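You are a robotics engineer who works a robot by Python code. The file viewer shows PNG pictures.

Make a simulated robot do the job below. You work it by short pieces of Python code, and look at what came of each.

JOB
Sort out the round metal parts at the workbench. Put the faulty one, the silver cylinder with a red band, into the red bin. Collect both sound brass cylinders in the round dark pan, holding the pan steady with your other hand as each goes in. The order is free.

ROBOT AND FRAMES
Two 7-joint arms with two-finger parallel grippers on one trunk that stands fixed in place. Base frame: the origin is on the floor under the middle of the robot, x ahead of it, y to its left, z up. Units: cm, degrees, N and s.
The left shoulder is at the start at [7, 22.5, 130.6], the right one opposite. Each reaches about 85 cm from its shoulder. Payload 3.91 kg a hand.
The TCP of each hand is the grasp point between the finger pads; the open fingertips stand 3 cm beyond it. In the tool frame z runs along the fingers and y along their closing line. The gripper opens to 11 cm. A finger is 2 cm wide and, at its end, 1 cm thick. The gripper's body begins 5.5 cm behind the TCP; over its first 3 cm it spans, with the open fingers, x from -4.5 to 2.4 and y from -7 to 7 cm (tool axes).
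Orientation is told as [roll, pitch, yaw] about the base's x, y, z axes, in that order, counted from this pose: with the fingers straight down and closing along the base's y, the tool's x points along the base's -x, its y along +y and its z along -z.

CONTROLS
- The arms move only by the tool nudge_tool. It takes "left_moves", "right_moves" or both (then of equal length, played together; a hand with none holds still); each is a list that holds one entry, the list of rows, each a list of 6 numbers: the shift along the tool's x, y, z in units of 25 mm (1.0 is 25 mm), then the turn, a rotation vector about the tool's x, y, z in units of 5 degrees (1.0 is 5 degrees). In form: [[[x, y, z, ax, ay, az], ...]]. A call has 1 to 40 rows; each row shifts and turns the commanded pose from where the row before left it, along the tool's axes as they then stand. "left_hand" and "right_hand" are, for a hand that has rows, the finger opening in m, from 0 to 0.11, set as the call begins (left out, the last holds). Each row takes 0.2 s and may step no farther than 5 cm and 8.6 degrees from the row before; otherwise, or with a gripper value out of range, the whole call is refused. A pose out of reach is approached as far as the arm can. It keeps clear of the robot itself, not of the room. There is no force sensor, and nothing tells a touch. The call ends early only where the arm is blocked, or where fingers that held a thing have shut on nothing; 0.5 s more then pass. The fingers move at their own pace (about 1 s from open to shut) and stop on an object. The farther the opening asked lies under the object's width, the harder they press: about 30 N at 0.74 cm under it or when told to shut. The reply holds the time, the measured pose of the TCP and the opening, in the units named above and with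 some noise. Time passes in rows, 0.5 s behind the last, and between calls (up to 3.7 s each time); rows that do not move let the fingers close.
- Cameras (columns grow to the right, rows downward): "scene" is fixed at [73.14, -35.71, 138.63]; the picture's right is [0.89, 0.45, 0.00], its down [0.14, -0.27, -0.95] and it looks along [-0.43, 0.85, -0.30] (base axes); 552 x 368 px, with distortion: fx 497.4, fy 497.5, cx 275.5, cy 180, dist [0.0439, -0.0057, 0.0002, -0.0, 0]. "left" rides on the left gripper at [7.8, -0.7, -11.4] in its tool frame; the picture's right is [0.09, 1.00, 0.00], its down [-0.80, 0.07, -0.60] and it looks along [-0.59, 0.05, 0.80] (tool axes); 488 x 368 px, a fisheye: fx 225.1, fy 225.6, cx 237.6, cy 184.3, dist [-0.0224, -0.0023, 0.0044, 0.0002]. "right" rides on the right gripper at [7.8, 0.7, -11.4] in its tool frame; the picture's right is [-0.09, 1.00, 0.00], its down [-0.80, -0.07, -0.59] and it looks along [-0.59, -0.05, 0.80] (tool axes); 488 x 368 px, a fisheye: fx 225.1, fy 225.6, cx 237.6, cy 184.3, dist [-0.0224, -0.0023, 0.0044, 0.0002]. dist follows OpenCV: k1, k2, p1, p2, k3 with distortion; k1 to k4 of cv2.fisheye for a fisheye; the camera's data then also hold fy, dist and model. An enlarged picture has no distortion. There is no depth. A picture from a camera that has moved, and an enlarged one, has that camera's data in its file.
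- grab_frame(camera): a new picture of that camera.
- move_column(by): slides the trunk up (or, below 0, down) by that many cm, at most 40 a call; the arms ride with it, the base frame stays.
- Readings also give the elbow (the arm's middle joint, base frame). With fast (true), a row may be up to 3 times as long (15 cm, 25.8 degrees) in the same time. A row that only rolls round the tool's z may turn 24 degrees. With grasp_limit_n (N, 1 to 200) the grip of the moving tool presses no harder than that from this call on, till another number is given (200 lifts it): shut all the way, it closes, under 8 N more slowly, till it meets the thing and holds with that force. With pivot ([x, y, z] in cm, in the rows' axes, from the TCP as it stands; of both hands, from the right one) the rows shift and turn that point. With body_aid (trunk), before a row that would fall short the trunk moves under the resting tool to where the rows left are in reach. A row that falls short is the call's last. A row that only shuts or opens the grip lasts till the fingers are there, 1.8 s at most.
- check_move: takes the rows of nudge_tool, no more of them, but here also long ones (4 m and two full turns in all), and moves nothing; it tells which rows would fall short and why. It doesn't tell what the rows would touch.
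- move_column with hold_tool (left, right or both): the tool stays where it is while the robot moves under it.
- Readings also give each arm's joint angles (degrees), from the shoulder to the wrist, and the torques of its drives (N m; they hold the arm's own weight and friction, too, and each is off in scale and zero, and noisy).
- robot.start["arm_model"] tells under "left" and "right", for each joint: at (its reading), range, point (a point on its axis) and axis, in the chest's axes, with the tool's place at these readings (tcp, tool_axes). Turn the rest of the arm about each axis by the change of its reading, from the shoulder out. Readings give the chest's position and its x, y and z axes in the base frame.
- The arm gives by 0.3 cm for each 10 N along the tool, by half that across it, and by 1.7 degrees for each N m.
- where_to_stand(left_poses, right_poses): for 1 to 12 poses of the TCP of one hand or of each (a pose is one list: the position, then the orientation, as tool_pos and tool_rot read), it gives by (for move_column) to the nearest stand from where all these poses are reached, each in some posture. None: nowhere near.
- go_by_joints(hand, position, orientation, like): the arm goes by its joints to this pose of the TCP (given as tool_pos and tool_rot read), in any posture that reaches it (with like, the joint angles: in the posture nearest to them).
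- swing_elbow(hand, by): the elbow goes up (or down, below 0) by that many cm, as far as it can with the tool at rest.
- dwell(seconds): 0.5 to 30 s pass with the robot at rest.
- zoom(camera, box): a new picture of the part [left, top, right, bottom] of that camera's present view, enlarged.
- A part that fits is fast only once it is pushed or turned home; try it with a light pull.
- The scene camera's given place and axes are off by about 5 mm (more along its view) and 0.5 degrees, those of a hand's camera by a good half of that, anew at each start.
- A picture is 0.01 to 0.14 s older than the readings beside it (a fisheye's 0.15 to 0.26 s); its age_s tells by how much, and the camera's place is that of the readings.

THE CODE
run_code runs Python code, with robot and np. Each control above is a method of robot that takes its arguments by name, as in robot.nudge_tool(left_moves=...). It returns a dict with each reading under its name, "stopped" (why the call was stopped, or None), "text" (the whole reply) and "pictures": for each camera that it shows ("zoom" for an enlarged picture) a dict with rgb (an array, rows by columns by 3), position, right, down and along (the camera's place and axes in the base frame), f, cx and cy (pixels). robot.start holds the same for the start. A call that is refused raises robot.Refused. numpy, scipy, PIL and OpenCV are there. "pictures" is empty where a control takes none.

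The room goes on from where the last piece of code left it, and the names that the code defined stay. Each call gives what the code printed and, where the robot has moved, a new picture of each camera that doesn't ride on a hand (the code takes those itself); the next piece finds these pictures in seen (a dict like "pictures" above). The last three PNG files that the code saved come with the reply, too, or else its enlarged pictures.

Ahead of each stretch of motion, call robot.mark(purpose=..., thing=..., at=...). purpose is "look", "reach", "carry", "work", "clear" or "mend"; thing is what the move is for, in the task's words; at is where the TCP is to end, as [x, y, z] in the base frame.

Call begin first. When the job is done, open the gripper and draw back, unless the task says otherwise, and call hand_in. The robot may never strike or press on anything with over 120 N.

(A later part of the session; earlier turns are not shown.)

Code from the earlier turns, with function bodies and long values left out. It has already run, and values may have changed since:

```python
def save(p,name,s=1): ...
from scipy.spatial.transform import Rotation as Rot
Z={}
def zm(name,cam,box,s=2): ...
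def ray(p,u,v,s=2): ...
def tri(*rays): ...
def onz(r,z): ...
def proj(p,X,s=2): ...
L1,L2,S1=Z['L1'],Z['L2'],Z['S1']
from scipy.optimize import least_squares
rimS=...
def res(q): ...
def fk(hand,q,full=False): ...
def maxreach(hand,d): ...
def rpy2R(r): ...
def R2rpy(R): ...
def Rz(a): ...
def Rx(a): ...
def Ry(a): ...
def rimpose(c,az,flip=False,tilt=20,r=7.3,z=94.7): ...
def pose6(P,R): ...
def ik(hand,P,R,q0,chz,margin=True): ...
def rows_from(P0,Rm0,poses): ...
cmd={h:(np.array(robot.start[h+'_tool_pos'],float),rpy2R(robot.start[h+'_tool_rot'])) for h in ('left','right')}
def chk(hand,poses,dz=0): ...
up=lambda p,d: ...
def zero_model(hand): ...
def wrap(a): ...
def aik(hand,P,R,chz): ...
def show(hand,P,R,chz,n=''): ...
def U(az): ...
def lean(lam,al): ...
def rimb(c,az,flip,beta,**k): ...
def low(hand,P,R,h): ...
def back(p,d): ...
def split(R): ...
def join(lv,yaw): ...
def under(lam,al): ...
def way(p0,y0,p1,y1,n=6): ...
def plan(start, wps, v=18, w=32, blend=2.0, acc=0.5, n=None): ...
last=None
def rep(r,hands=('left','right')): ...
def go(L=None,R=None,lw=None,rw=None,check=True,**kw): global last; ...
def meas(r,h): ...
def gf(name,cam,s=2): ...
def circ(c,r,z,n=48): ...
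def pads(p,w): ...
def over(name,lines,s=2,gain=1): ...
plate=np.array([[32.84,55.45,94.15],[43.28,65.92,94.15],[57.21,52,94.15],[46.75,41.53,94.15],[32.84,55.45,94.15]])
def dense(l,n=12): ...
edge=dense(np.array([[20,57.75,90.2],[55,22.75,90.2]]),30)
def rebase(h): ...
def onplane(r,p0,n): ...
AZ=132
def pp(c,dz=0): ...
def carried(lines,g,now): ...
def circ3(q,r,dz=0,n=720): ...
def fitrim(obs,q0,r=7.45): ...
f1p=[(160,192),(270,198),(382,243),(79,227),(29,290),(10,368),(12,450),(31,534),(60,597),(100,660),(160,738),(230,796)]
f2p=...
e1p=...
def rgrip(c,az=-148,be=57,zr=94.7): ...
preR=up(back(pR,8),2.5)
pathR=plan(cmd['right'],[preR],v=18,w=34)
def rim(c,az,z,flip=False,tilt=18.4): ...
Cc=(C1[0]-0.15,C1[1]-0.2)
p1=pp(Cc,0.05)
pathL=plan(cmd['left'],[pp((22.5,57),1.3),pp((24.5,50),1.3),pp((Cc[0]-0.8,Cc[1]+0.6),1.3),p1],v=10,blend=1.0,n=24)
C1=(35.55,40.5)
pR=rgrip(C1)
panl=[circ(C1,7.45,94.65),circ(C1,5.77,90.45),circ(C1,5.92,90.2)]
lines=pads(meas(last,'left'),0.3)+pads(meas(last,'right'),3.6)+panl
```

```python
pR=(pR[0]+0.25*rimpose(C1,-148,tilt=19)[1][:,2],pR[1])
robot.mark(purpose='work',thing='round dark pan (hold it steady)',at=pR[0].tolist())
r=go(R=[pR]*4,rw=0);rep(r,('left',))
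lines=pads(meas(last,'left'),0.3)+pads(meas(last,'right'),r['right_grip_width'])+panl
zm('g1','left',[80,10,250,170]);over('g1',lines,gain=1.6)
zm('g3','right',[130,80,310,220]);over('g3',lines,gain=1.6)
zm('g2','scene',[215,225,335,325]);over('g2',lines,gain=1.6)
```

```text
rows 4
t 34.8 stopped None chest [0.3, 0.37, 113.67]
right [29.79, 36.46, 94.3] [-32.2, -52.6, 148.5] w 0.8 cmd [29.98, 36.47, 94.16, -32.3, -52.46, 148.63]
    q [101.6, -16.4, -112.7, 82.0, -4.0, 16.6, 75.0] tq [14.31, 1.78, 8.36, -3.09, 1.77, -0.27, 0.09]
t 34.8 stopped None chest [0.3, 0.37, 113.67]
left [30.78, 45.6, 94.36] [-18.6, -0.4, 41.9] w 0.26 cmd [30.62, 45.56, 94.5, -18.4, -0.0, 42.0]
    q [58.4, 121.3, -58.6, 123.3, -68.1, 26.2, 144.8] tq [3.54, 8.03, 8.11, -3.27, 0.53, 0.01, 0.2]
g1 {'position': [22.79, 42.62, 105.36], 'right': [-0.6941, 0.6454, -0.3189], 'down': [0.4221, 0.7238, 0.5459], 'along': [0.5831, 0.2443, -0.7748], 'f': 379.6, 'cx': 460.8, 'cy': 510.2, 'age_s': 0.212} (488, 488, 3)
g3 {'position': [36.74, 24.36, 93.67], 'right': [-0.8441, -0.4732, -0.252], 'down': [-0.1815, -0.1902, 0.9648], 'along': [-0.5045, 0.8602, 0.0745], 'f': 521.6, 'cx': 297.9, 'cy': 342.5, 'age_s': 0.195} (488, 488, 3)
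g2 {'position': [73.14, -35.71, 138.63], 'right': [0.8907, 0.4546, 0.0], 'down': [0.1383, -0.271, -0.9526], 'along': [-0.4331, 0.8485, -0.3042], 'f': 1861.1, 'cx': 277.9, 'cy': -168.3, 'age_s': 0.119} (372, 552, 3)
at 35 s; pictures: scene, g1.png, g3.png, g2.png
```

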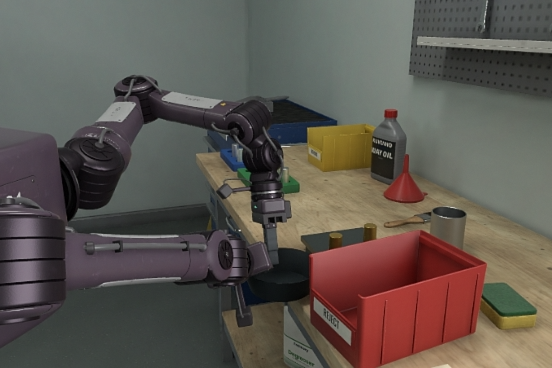

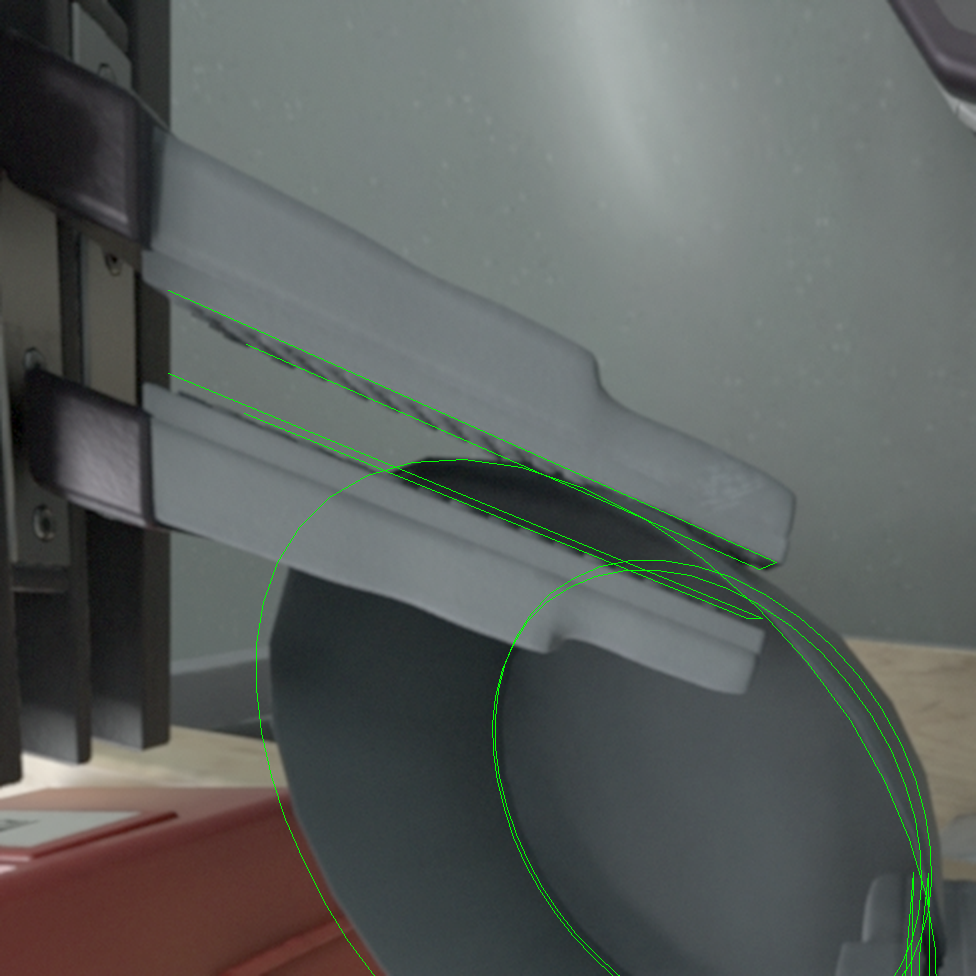

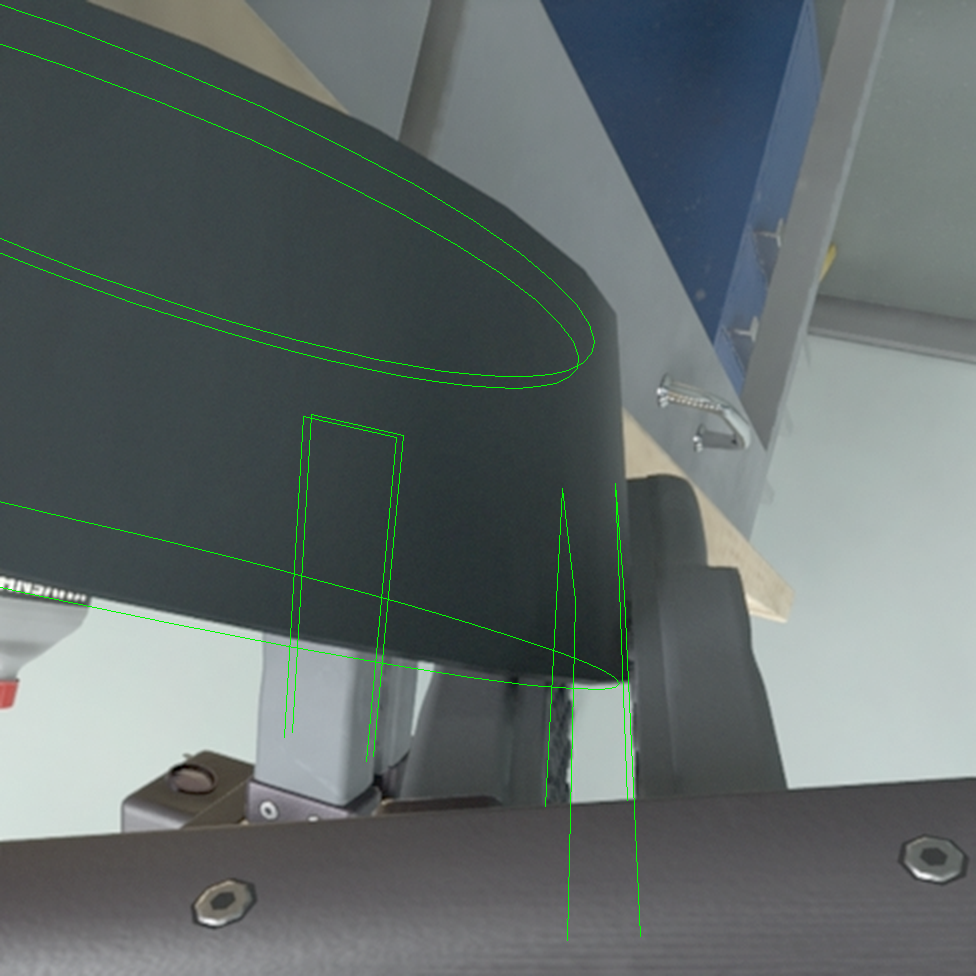

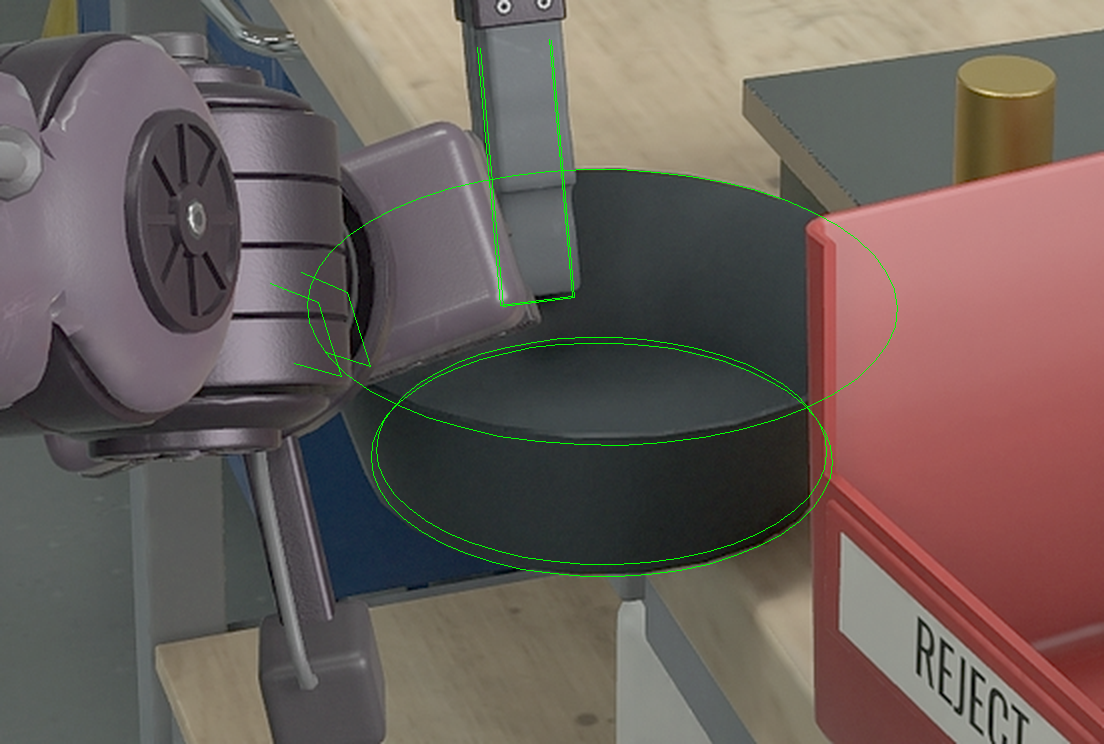

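```python
robot.mark(purpose='clear',thing='round dark pan',at=back(p1,7)[0].tolist())
r=go(L=[p1],lw=2.6);rep(r,('right',))
zm('g1','left',[80,10,250,170]);over('g1',lines,gain=1.6)
zm('g2','scene',[215,225,335,325]);over('g2',lines,gain=1.6)
def boxes(w):
    b=[]
    for s in (1,-1):
        for t,z0,z1,x in ((1.0,0,3,1),(1.5,-5.5,0,1.2)):
            y=sorted([s*w/2,s*(w/2+t)]);b.append([[-x,y[0],z0],[x,y[1],z1]])
    b+=[[[-2.4,-6.5,-10.3],[2.4,6.5,-5.5]],[[-4.5,-2.2,-9.6],[-2.2,2.2,-5.5]],[[-3.8,-3.8,-24],[3.8,3.8,-10.3]],[[3.5,-2,-14.2],[10.5,2,-10.6]]]
    return np.array(b)
def samp(w):
    out=[]
    for lo,hi in boxes(w):
        g=np.stack(np.meshgrid(*[np.linspace(a,b,int((b-a)/0.7)+2) for a,b in zip(lo,hi)]),-1).reshape(-1,3)
        out.append(g[(np.isclose(g,lo)|np.isclose(g,hi)).any(1)])
    return np.concatenate(out)
def dgrip(X,p,w):
    Y=(X-p[0])@p[1];b=boxes(w)
    return float(np.linalg.norm(np.maximum(0,np.maximum(b[:,0][:,None]-Y,Y-b[:,1][:,None])),axis=2).min())
def dcyl(X,c,z0,r=1.22,h=6):
    a=np.linalg.norm(X[:,:2]-np.array(c)[:2],axis=1)-r;b=np.maximum(z0-X[:,2],X[:,2]-z0-h)
    return float((np.hypot(np.maximum(a,0),np.maximum(b,0))+np.minimum(np.maximum(a,b),0)).min())
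def dpan(X,c):
    q=np.c_[np.linalg.norm(X[:,:2]-np.array(c)[:2],axis=1),X[:,2]]-[5.85,90.4];d=np.array([1.48,4.3]);t=np.clip(q@d/(d@d),0,1)
    return float(np.linalg.norm(q-t[:,None]*d,axis=1).min()-0.13)
def W(p,w): return samp(w)@p[1].T+p[0]
def cg(c,ztop,lam,al): return (np.array([c[0],c[1],ztop+0.15])+1.3*np.tan(np.radians(al))*U(lam),under(lam,al))
pRm=meas(r,'right')
def slot(a,l): return np.array([*C1,0])+a*U(AZ)+l*U(AZ-90)
for lam,al in ((120,20),(120,25),(110,20),(110,25),(130,25)):
  for s1,s2 in (((-1.3,0.8),(2.2,2.4)),((-1.0,-0.3),(2.2,2.9)),((-1.6,2.2),(1.9,0.2)),((-2,1.5),(2,1.8)),((-1.6,0.2),(2.2,2.8))):
    a,b=slot(*s1),slot(*s2);X1=W(cg(a,96.45,lam,al),3.6);X2=W(cg(b,96.45,lam,al),3.6);X3=W(p1,2.4)
    print(lam,al,s1,s2,'1:R %.1f pan %.1f | 2:R %.1f pan %.1f c1 %.1f | regrip %.1f'%(dgrip(X1,pRm,.8),dpan(X1,C1),dgrip(X2,pRm,.8),dpan(X2,C1),dcyl(X2,a,90.45),dcyl(X3,b,90.45)))
```

```text
rows 1
t 35.8 stopped None chest [0.22, 0.27, 113.48]
left [30.68, 45.78, 94.31] [-18.5, 0.1, 41.8] w 2.53 cmd [30.62, 45.56, 94.5, -18.4, 0.0, 42.0]
    q [58.0, 120.9, -58.4, 122.8, -68.5, 26.4, 144.7] tq [3.57, 7.9, 8.91, -2.87, 0.65, 0.07, 0.12]
t 35.8 stopped None chest [0.22, 0.27, 113.48]
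right [29.89, 36.43, 94.13] [-32.2, -52.7, 148.4] w 0.8 cmd [29.98, 36.47, 94.16, -32.3, -52.46, 148.63]
    q [101.6, -16.3, -112.7, 82.2, -4.0, 16.2, 75.1] tq [15.04, 2.32, 9.07, -2.41, 1.94, -0.16, 0.06]
g1 {'position': [22.95, 42.59, 105.28], 'right': [-0.697, 0.6441, -0.3152], 'down': [0.4269, 0.7259, 0.5393], 'along': [0.5762, 0.2414, -0.7809], 'f': 379.6, 'cx': 460.8, 'cy': 510.2, 'age_s': 0.209} (488, 488, 3)
g2 {'position': [73.14, -35.71, 138.63], 'right': [0.8907, 0.4546, 0.0], 'down': [0.1383, -0.271, -0.9526], 'along': [-0.4331, 0.8485, -0.3042], 'f': 1861.1, 'cx': 277.9, 'cy': -168.3, 'age_s': 0.116} (372, 552, 3)
120 20 (-1.3, 0.8) (2.2, 2.4) 1:R 2.7 pan 2.2 | 2:R 4.3 pan 1.1 c1 1.2 | regrip 1.3
120 20 (-1.0, -0.3) (2.2, 2.9) 1:R 1.9 pan 3.0 | 2:R 4.8 pan 0.7 c1 1.1 | regrip 1.6
120 20 (-1.6, 2.2) (1.9, 0.2) 1:R 3.3 pan 1.0 | 2:R 2.2 pan 2.7 c1 0.3 | regrip 0.9
120 20 (-2, 1.5) (2, 1.8) 1:R 2.9 pan 1.3 | 2:R 3.7 pan 1.7 c1 1.6 | regrip 1.1
120 20 (-1.6, 0.2) (2.2, 2.8) 1:R 2.2 pan 2.4 | 2:R 4.7 pan 0.8 c1 1.5 | regrip 1.5
120 25 (-1.3, 0.8) (2.2, 2.4) 1:R 3.1 pan 2.2 | 2:R 4.3 pan 1.2 c1 1.2 | regrip 1.3
120 25 (-1.0, -0.3) (2.2, 2.9) 1:R 1.9 pan 3.0 | 2:R 4.8 pan 0.7 c1 1.0 | regrip 1.6
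120 25 (-1.6, 2.2) (1.9, 0.2) 1:R 3.9 pan 1.1 | 2:R 2.2 pan 2.6 c1 0.2 | regrip 0.9
120 25 (-2, 1.5) (2, 1.8) 1:R 3.3 pan 1.3 | 2:R 3.7 pan 1.7 c1 1.5 | regrip 1.1
120 25 (-1.6, 0.2) (2.2, 2.8) 1:R 2.5 pan 2.4 | 2:R 4.7 pan 0.8 c1 1.5 | regrip 1.5
110 20 (-1.3, 0.8) (2.2, 2.4) 1:R 2.8 pan 2.2 | 2:R 4.2 pan 1.3 c1 1.6 | regrip 1.3
110 20 (-1.0, -0.3) (2.2, 2.9) 1:R 1.8 pan 3.0 | 2:R 4.6 pan 0.9 c1 1.5 | regrip 1.6
110 20 (-1.6, 2.2) (1.9, 0.2) 1:R 3.5 pan 1.1 | 2:R 2.2 pan 2.5 c1 -0.2 | regrip 0.9
110 20 (-2, 1.5) (2, 1.8) 1:R 3.0 pan 1.3 | 2:R 3.6 pan 1.9 c1 1.2 | regrip 1.1
110 20 (-1.6, 0.2) (2.2, 2.8) 1:R 2.5 pan 2.3 | 2:R 4.5 pan 1.0 c1 1.9 | regrip 1.5
110 25 (-1.3, 0.8) (2.2, 2.4) 1:R 2.9 pan 2.2 | 2:R 4.2 pan 1.4 c1 1.6 | regrip 1.3
110 25 (-1.0, -0.3) (2.2, 2.9) 1:R 1.8 pan 3.0 | 2:R 4.7 pan 1.0 c1 1.4 | regrip 1.6
110 25 (-1.6, 2.2) (1.9, 0.2) 1:R 4.0 pan 1.1 | 2:R 2.2 pan 2.4 c1 -0.2 | regrip 0.9
110 25 (-2, 1.5) (2, 1.8) 1:R 3.4 pan 1.3 | 2:R 3.7 pan 1.8 c1 1.1 | regrip 1.1
110 25 (-1.6, 0.2) (2.2, 2.8) 1:R 2.5 pan 2.3 | 2:R 4.6 pan 1.0 c1 1.8 | regrip 1.5
130 25 (-1.3, 0.8) (2.2, 2.4) 1:R 2.5 pan 2.3 | 2:R 4.3 pan 1.0 c1 0.8 | regrip 1.3
130 25 (-1.0, -0.3) (2.2, 2.9) 1:R 1.9 pan 2.9 | 2:R 4.8 pan 0.6 c1 0.5 | regrip 1.6
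130 25 (-1.6, 2.2) (1.9, 0.2) 1:R 3.1 pan 1.1 | 2:R 2.2 pan 2.6 c1 0.6 | regrip 0.9
130 25 (-2, 1.5) (2, 1.8) 1:R 2.8 pan 1.4 | 2:R 3.7 pan 1.6 c1 1.7 | regrip 1.1
130 25 (-1.6, 0.2) (2.2, 2.8) 1:R 1.9 pan 2.5 | 2:R 4.7 pan 0.6 c1 1.1 | regrip 1.5
at 36 s; pictures: scene, g1.png, g2.png
```

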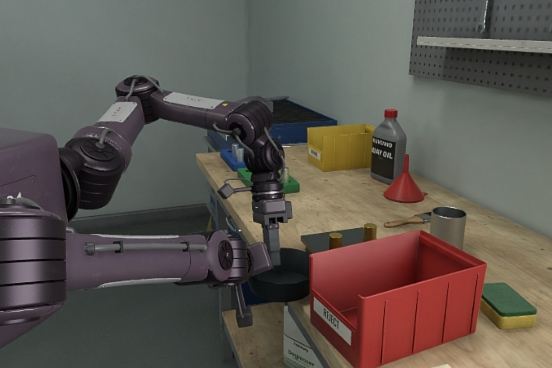

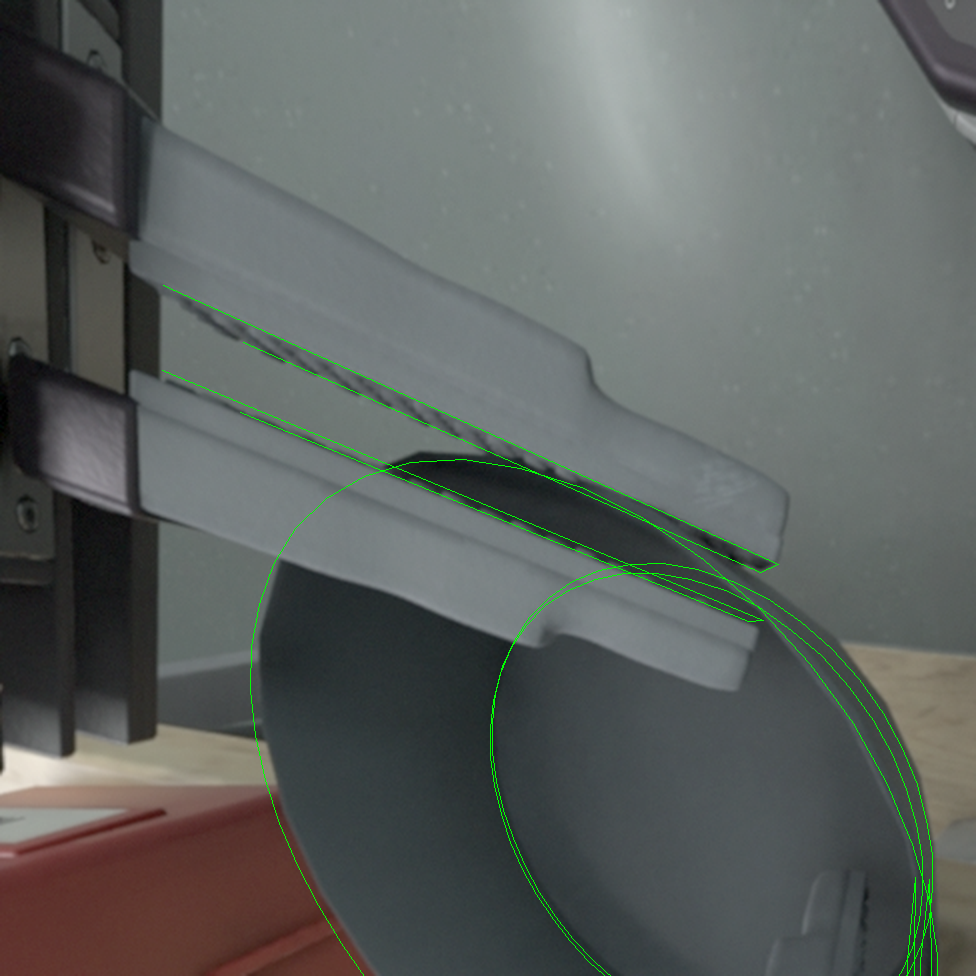

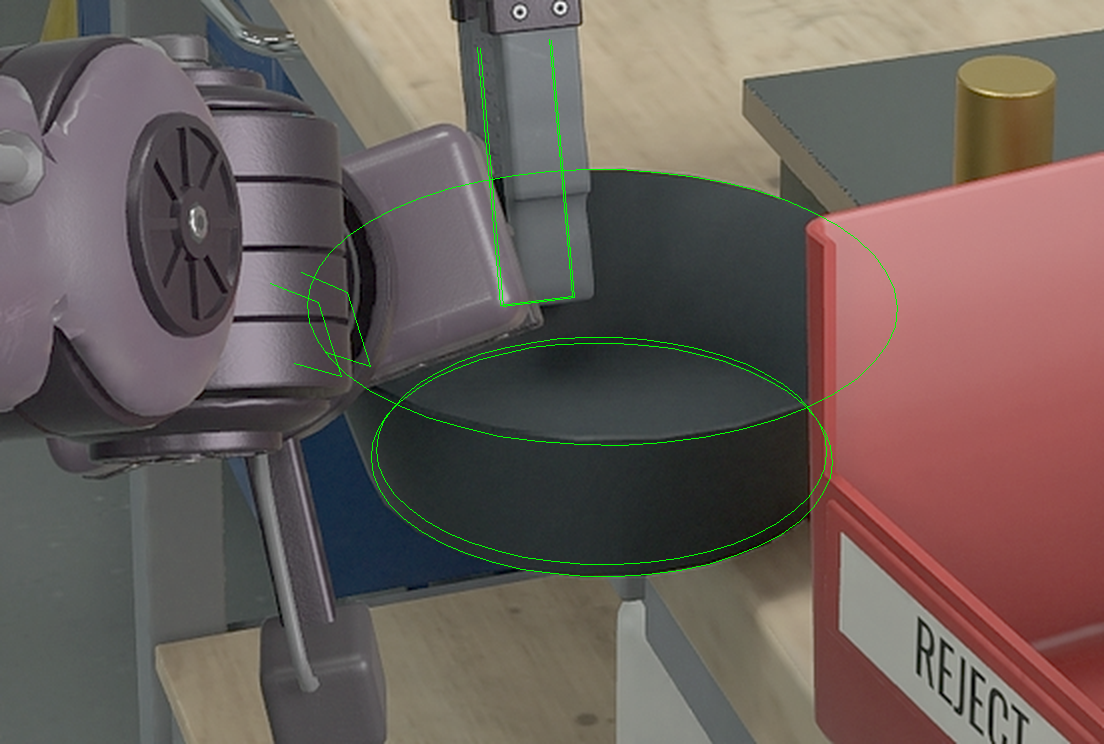

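```python
LAM,AL=118,22
cA,cB=(44.05,46.22),(48.49,53.58)
s1,s2=slot(-1.6,1.1),slot(2.2,2.1)
gA=cg(cA,100.2,LAM,AL);gB=cg(cB,100.2,LAM,AL)
i1=cg(s1,96.5,LAM,AL);i2=cg(s2,96.5,LAM,AL)
def dbin(X):
    Y=np.c_[(X-[44.86,31.8,0])@U(-37.4),(X-[44.86,31.8,0])@U(52.6),X[:,2]]
    return float(np.linalg.norm(np.maximum(0,np.maximum(np.array([-0.4,0,90])-Y,Y-[14.6,22.7,102.7])),axis=1).min())
def clear(path,w,cyls=()):
    o=[]
    for p in path:
        X=W(p,w);o.append([dgrip(X,pRm,.8),dpan(X,C1),dbin(X)]+[dcyl(X,c,z) for c,z in cyls])
    print('clear R,pan,bin,cyls',np.round(np.min(o,0),1))
path=plan(cmd['left'],[back(p1,6),(np.array([35,48,105]),join((split(p1[1])[0]+split(gA[1])[0])/2,-10)),back(gA,5.5),gA],v=13,w=38,blend=1.3)
clear(path,4.8,[(cA,94.2),(cB,94.2)])
fut=[up(gA,2.5),up(i1,6.2),i1,back(i1,5),up(i1,9),back(gB,5),gB,up(gB,3),up(i2,6),i2]
print(robot.check_move(left_moves=[rows_from(*cmd['left'],path+fut)])['text'])
robot.mark(purpose='reach',thing='first brass cylinder',at=gA[0].tolist())
go(L=path,lw=4.8)
lines=pads(meas(last,'left'),4.8)+panl+[circ(cA,1.22,100.2),circ(cB,1.22,100.2)]
gf('h1','left');over('h1',lines,gain=1.3)
zm('h2','scene',[230,190,400,310]);over('h2',lines,gain=1.3)
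```

```text
clear R,pan,bin,cyls [3.4 2.1 6.2 1.2 3.1]
every row is in reach
rows 20
t 40.1 stopped None chest [0.47, 0.22, 113.48]
left [43.98, 46.79, 100.05] [-0.1, -21.8, -61.9] w 4.74 cmd [43.8, 46.68, 100.35, 0.0, -22.0, -62.0]
    q [-0.8, 124.7, -11.7, 97.6, -52.3, 48.4, 50.7] tq [11.64, 13.84, 7.98, -5.31, 0.79, 0.0, 0.04]
h2 {'position': [73.14, -35.71, 138.63], 'right': [0.8907, 0.4546, 0.0], 'down': [0.1383, -0.271, -0.9526], 'along': [-0.4331, 0.8485, -0.3042], 'f': 1549.0, 'cx': 153.3, 'cy': -31.1, 'age_s': 0.071} (372, 552, 3)
at 40 s; pictures: scene, h1.png, h2.png
```

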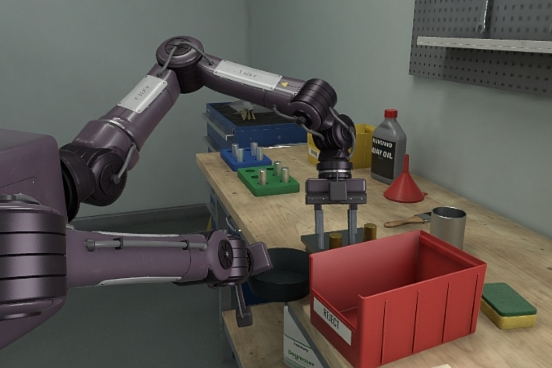

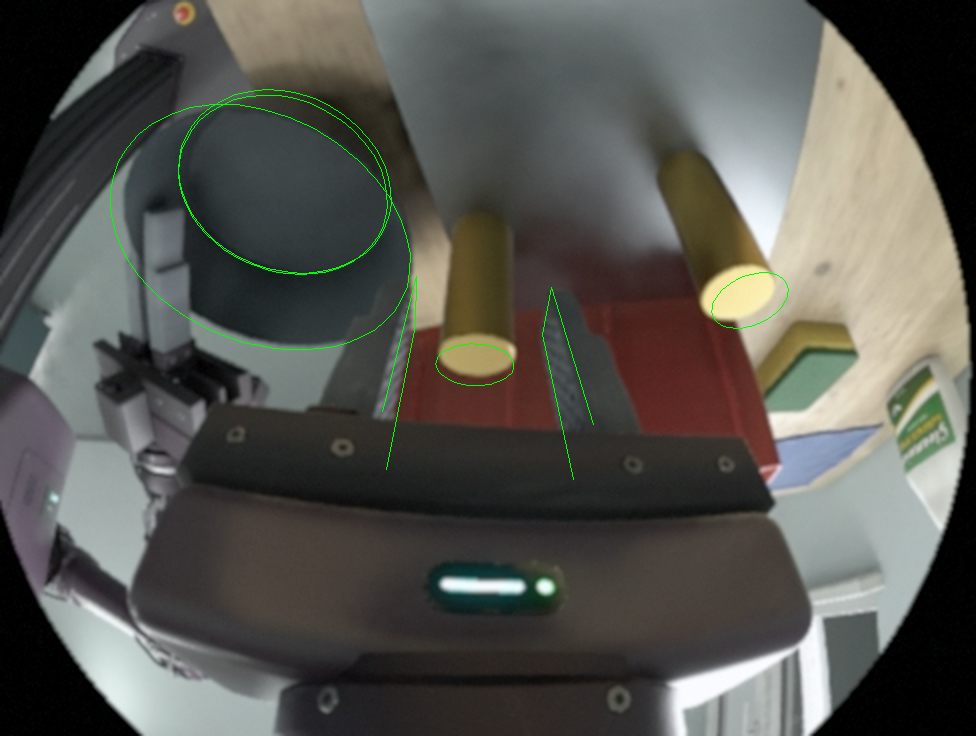

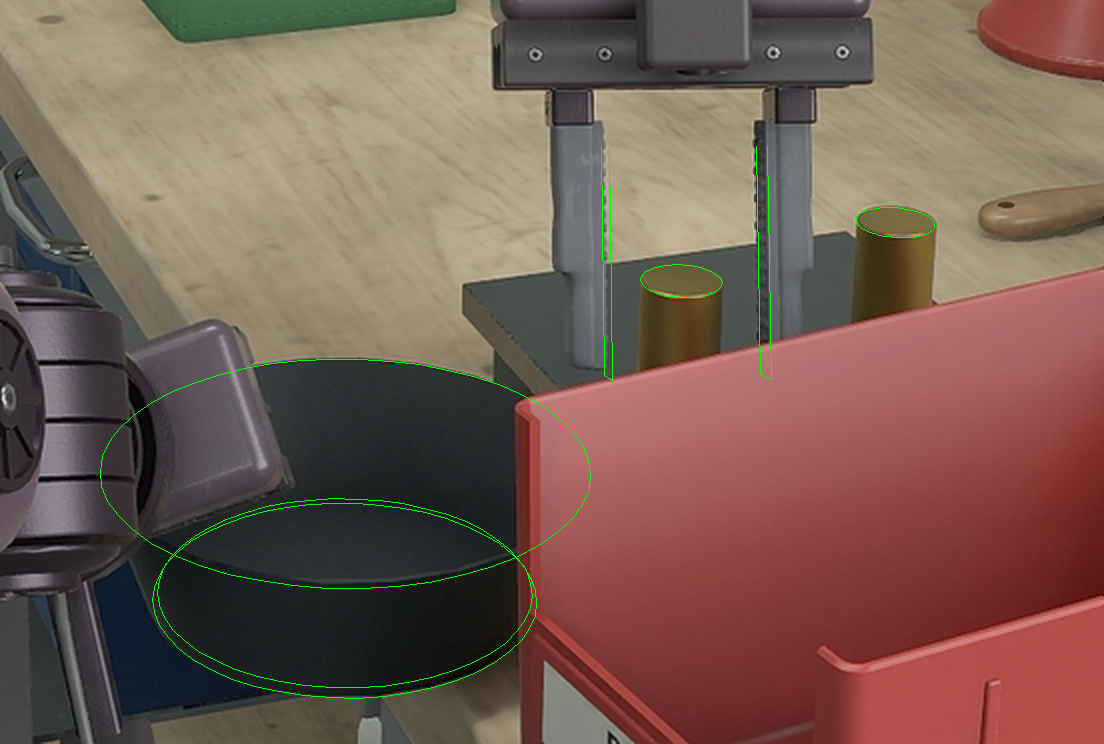

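```python
r=go(L=[gA],lw=0)
assert 2.0<r['left_grip_width']<2.7
robot.mark(purpose='carry',thing='first brass cylinder',at=i1[0].tolist())
path=plan(cmd['left'],[up(gA,3),up(i1,6.7),i1],v=11,blend=1.0,acc=0.6)
clear(path,2.4,[(cB,94.2)])
r=go(L=path);rep(r,('right',))
lines=panl+[circ(s1,1.22,96.45),circ(s1,1.22,90.45)]
zm('h1','left',[130,50,350,220]);over('h1',lines,gain=1.6)
zm('h2','scene',[240,230,340,310]);over('h2',lines,gain=1.6)
```

```text
rows 1
t 41.1 stopped None chest [0.44, 0.23, 113.48]
left [43.81, 46.7, 100.1] [-0.2, -21.8, -61.9] w 2.43 cmd [43.8, 46.68, 100.35, -0.0, -22.0, -62.0]
    q [-0.8, 124.7, -11.8, 97.6, -52.3, 48.5, 50.7] tq [10.51, 14.27, 8.48, -4.67, 0.82, 0.17, 0.06]
clear R,pan,bin,cyls [2.1 2.3 6.7 4.2]
rows 11
t 43.5 stopped None chest [0.42, 0.22, 113.49]
left [37.27, 40.55, 96.6] [0.1, -22.0, -62.0] w 2.43 cmd [37.19, 40.51, 96.65, -0.0, -22.0, -62.0]
    q [24.5, 120.5, -29.4, 119.6, -54.3, 36.4, 56.7] tq [7.36, 11.32, 7.72, -4.04, 0.75, -0.11, 0.01]
t 43.5 stopped None chest [0.42, 0.22, 113.49]
right [29.87, 36.45, 94.13] [-32.2, -52.8, 148.4] w 0.8 cmd [29.98, 36.47, 94.16, -32.3, -52.46, 148.63]
    q [102.5, -16.6, -113.4, 82.3, -2.7, 16.3, 76.2] tq [14.61, 2.65, 8.89, -2.86, 2.29, -0.32, -0.06]
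h1 {'position': [31.08, 50.15, 104.15], 'right': [0.8411, 0.5401, -0.0299], 'down': [0.3045, -0.4272, 0.8513], 'along': [0.447, -0.7251, -0.5238], 'f': 388.1, 'cx': 237.2, 'cy': 359.1, 'age_s': 0.221} (488, 488, 3)
h2 {'position': [73.14, -35.71, 138.63], 'right': [0.8907, 0.4546, 0.0], 'down': [0.1383, -0.271, -0.9526], 'along': [-0.4331, 0.8485, -0.3042], 'f': 2323.5, 'cx': 208.3, 'cy': -233.3, 'age_s': 0.061} (372, 552, 3)
at 44 s; pictures: scene, h1.png, h2.png
```

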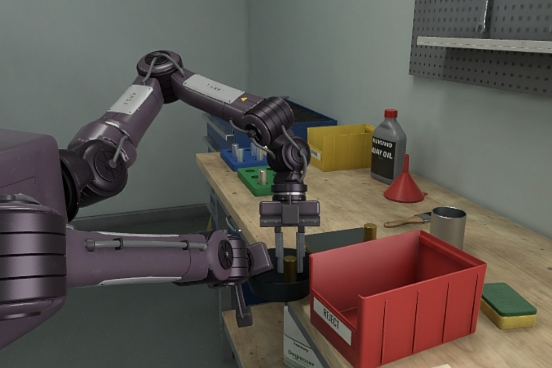

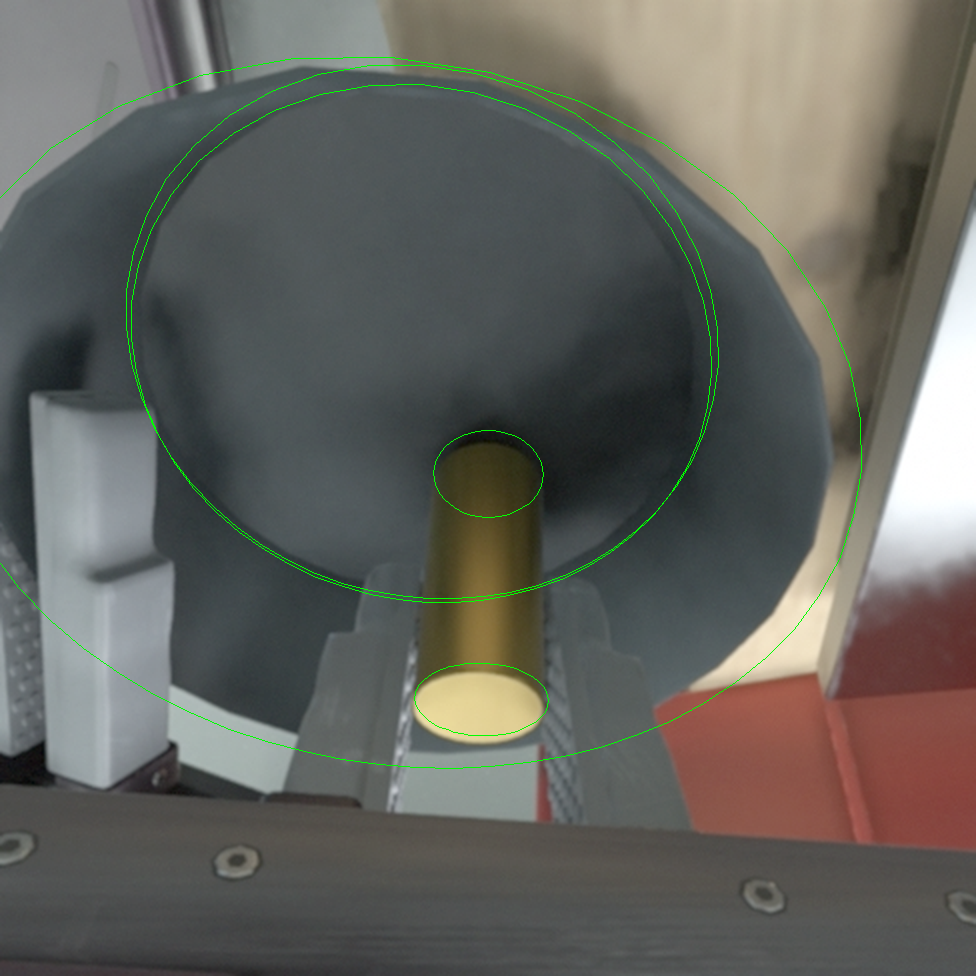

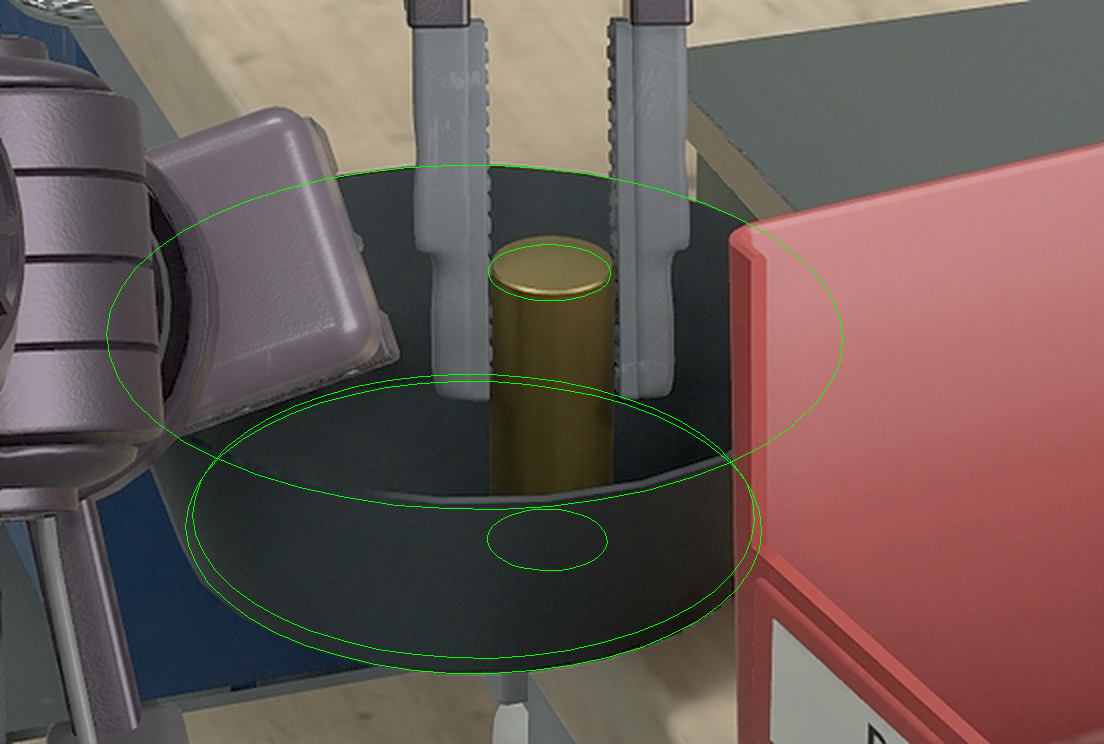

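```python
robot.mark(purpose='clear',thing='first brass cylinder',at=back(i1,5)[0].tolist())
r=go(L=[i1],lw=3.8)
zm('h0','scene',[240,230,340,310])
path=plan(cmd['left'],[back(i1,6),(np.array([39.5,47.5,104.5]),i1[1]),back(gB,5.5),gB],v=13,blend=1.3)
clear(path,4.6,[(s1,90.45),(cB,94.2)])
robot.mark(purpose='reach',thing='second brass cylinder',at=gB[0].tolist())
r=go(L=path,lw=4.6);rep(r,('right',))
lines=pads(meas(last,'left'),4.6)+panl+[circ(s1,1.22,96.45),circ(cB,1.22,100.2)]
gf('h1','left');over('h1',lines,gain=1.3)
zm('h2','scene',[230,190,400,310]);over('h2',lines,gain=1.3)
```

```text
rows 1
t 44.3 stopped None chest [0.38, 0.37, 113.45]
left [37.22, 40.66, 96.36] [0.1, -22.0, -62.0] w 3.82 cmd [37.19, 40.51, 96.65, -0.0, -22.0, -62.0]
    q [24.5, 120.4, -29.7, 119.6, -54.2, 36.3, 56.6] tq [7.18, 11.51, 8.34, -3.79, 0.85, -0.05, 0.11]
h0 {'position': [73.14, -35.71, 138.63], 'right': [0.8907, 0.4546, 0.0], 'down': [0.1383, -0.271, -0.9526], 'along': [-0.4331, 0.8485, -0.3042], 'f': 2323.5, 'cx': 208.3, 'cy': -233.3, 'age_s': 0.059} (372, 552, 3)
clear R,pan,bin,cyls [2.9 1.7 7.2 1.1 1.1]
rows 14
t 47.5 stopped None chest [0.31, 0.5, 113.46]
left [48.29, 54.03, 100.07] [0.0, -22.0, -62.0] w 4.66 cmd [48.24, 54.04, 100.35, -0.0, -22.0, -62.0]
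    q [-21.5, 128.2, -5.6, 75.0, -48.2, 60.1, 43.0] tq [14.54, 14.1, 6.3, -5.95, 0.64, -0.02, 0.11]
t 47.5 stopped None chest [0.31, 0.5, 113.46]
right [29.93, 36.45, 94.1] [-32.4, -52.8, 148.5] w 0.79 cmd [29.98, 36.47, 94.16, -32.3, -52.46, 148.63]
    q [102.5, -16.5, -113.4, 82.4, -2.7, 16.2, 76.1] tq [13.93, 1.89, 8.41, -2.65, 2.1, -0.19, -0.05]
h2 {'position': [73.14, -35.71, 138.63], 'right': [0.8907, 0.4546, 0.0], 'down': [0.1383, -0.271, -0.9526], 'along': [-0.4331, 0.8485, -0.3042], 'f': 1549.0, 'cx': 153.3, 'cy': -31.1, 'age_s': 0.117} (372, 552, 3)
at 48 s; pictures: scene, h0.png, h1.png, h2.png
```

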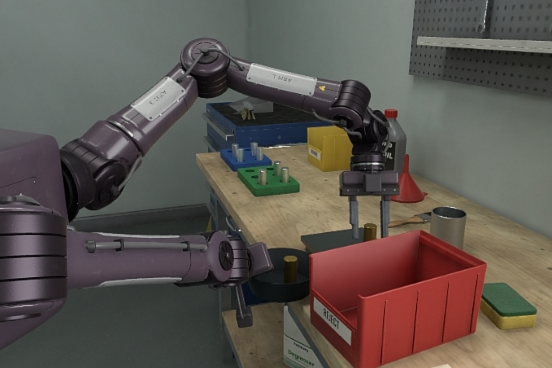

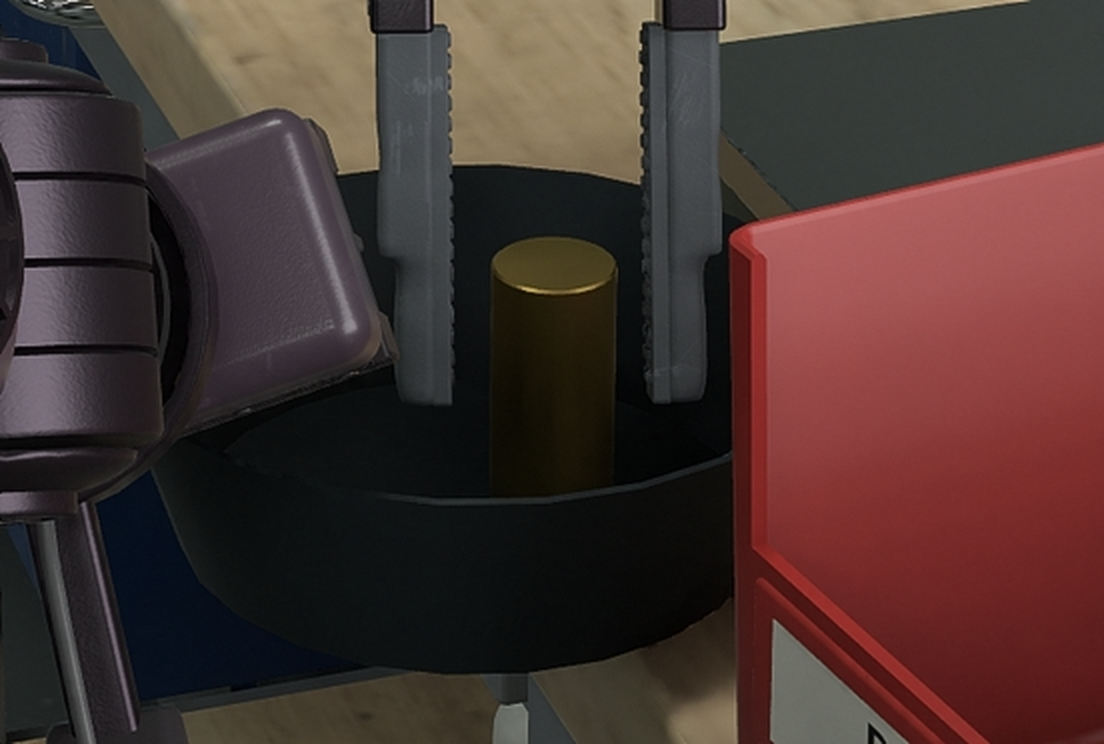

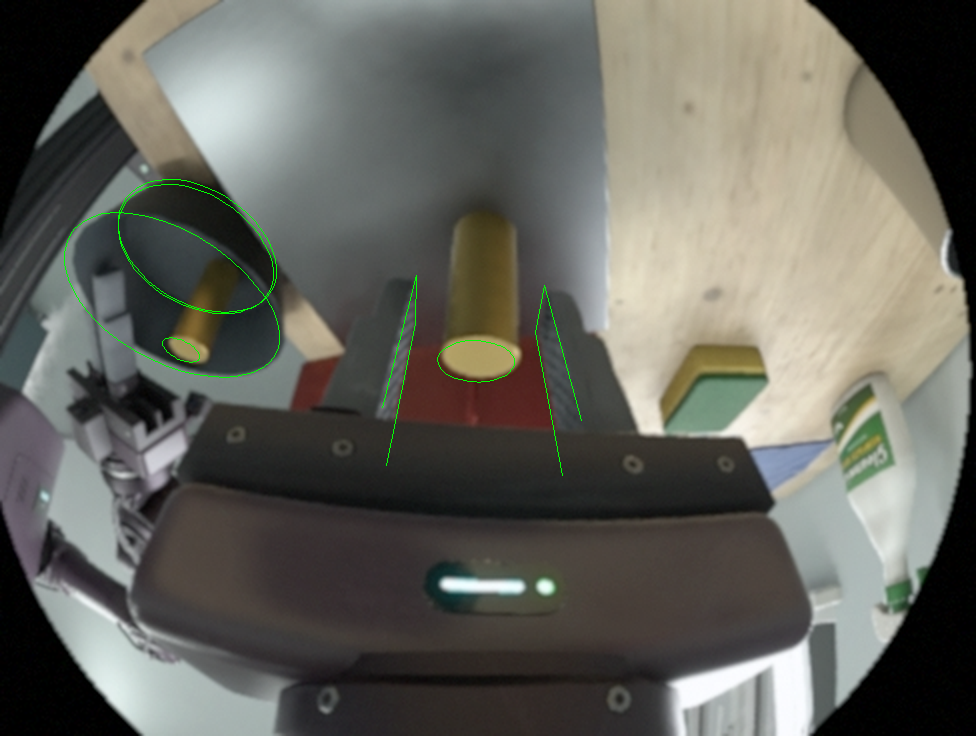

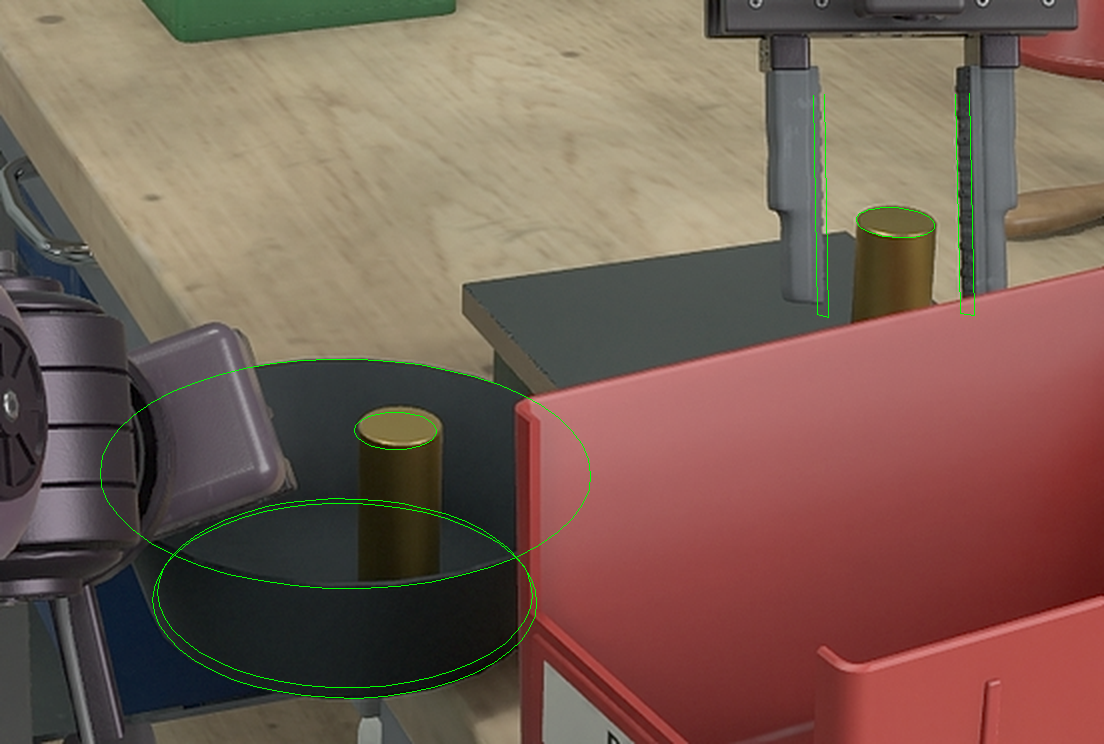

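```python
r=go(L=[gB],lw=0)
assert 2.0<r['left_grip_width']<2.7
s2=slot(2.25,2.0);i2=cg(s2,96.56,LAM,AL)
robot.mark(purpose='carry',thing='second brass cylinder',at=i2[0].tolist())
path=plan(cmd['left'],[up(gB,3),up(i2,6.9),i2],v=12,blend=1.0,acc=0.6)
clear(path,2.4,[(s1,90.5)])
print(np.round([p[0] for p in path],1))
r=go(L=path);rep(r,('right',))
lines=panl+[circ(s1,1.22,96.55),circ(s2,1.22,96.55)]
zm('h1','left',[130,50,350,220]);over('h1',lines,gain=1.6)
zm('h2','scene',[240,230,340,310]);over('h2',lines,gain=1.6)
```

```text
rows 1
t 48.5 stopped None chest [0.3, 0.51, 113.46]
left [48.26, 54.06, 100.11] [0.1, -22.0, -62.0] w 2.44 cmd [48.24, 54.04, 100.35, -0.0, -22.0, -62.0]
    q [-21.3, 128.2, -5.7, 75.1, -48.2, 60.0, 42.9] tq [13.76, 14.79, 6.98, -5.71, 0.68, 0.16, 0.08]
clear R,pan,bin,cyls [4.5 2.  7.6 1.5]
[[ 48.2  54.  100.7]
 [ 48.2  54.  101.9]
 [ 47.4  53.4 103.3]
 [ 45.6  52.  103.4]
 [ 43.8  50.6 103.4]
 [ 42.   49.2 103.5]
 [ 40.2  47.8 103.5]
 [ 38.4  46.4 103.5]
 [ 36.6  45.  103.6]
 [ 35.3  44.  102.4]
 [ 35.3  44.  100.1]
 [ 35.3  44.   98.2]
 [ 35.3  44.   97.1]
 [ 35.3  44.   96.7]]
rows 14
t 51.7 stopped None chest [0.44, 0.39, 113.63]
left [35.22, 43.98, 96.63] [-0.1, -22.1, -62.0] w 2.44 cmd [35.28, 43.97, 96.71, -0.0, -22.0, -62.0]
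    q [29.7, 122.7, -37.2, 116.9, -55.5, 39.0, 49.5] tq [7.23, 13.0, 8.38, -4.3, 0.85, 0.15, -0.02]
t 51.7 stopped None chest [0.44, 0.39, 113.63]
right [29.91, 36.44, 94.1] [-32.3, -52.8, 148.6] w 0.79 cmd [29.98, 36.47, 94.16, -32.3, -52.46, 148.63]
    q [102.3, -16.6, -113.6, 82.2, -2.6, 16.3, 75.9] tq [14.21, 2.3, 8.74, -2.94, 2.12, -0.45, -0.06]
h1 {'position': [29.22, 53.67, 104.23], 'right': [0.8409, 0.5402, -0.0331], 'down': [0.306, -0.424, 0.8524], 'along': [0.4464, -0.7269, -0.5219], 'f': 388.1, 'cx': 237.2, 'cy': 359.1, 'age_s': 0.231} (488, 488, 3)
h2 {'position': [73.14, -35.71, 138.63], 'right': [0.8907, 0.4546, 0.0], 'down': [0.1383, -0.271, -0.9526], 'along': [-0.4331, 0.8485, -0.3042], 'f': 2323.5, 'cx': 208.3, 'cy': -233.3, 'age_s': 0.105} (372, 552, 3)
at 52 s; pictures: scene, h1.png, h2.png
```

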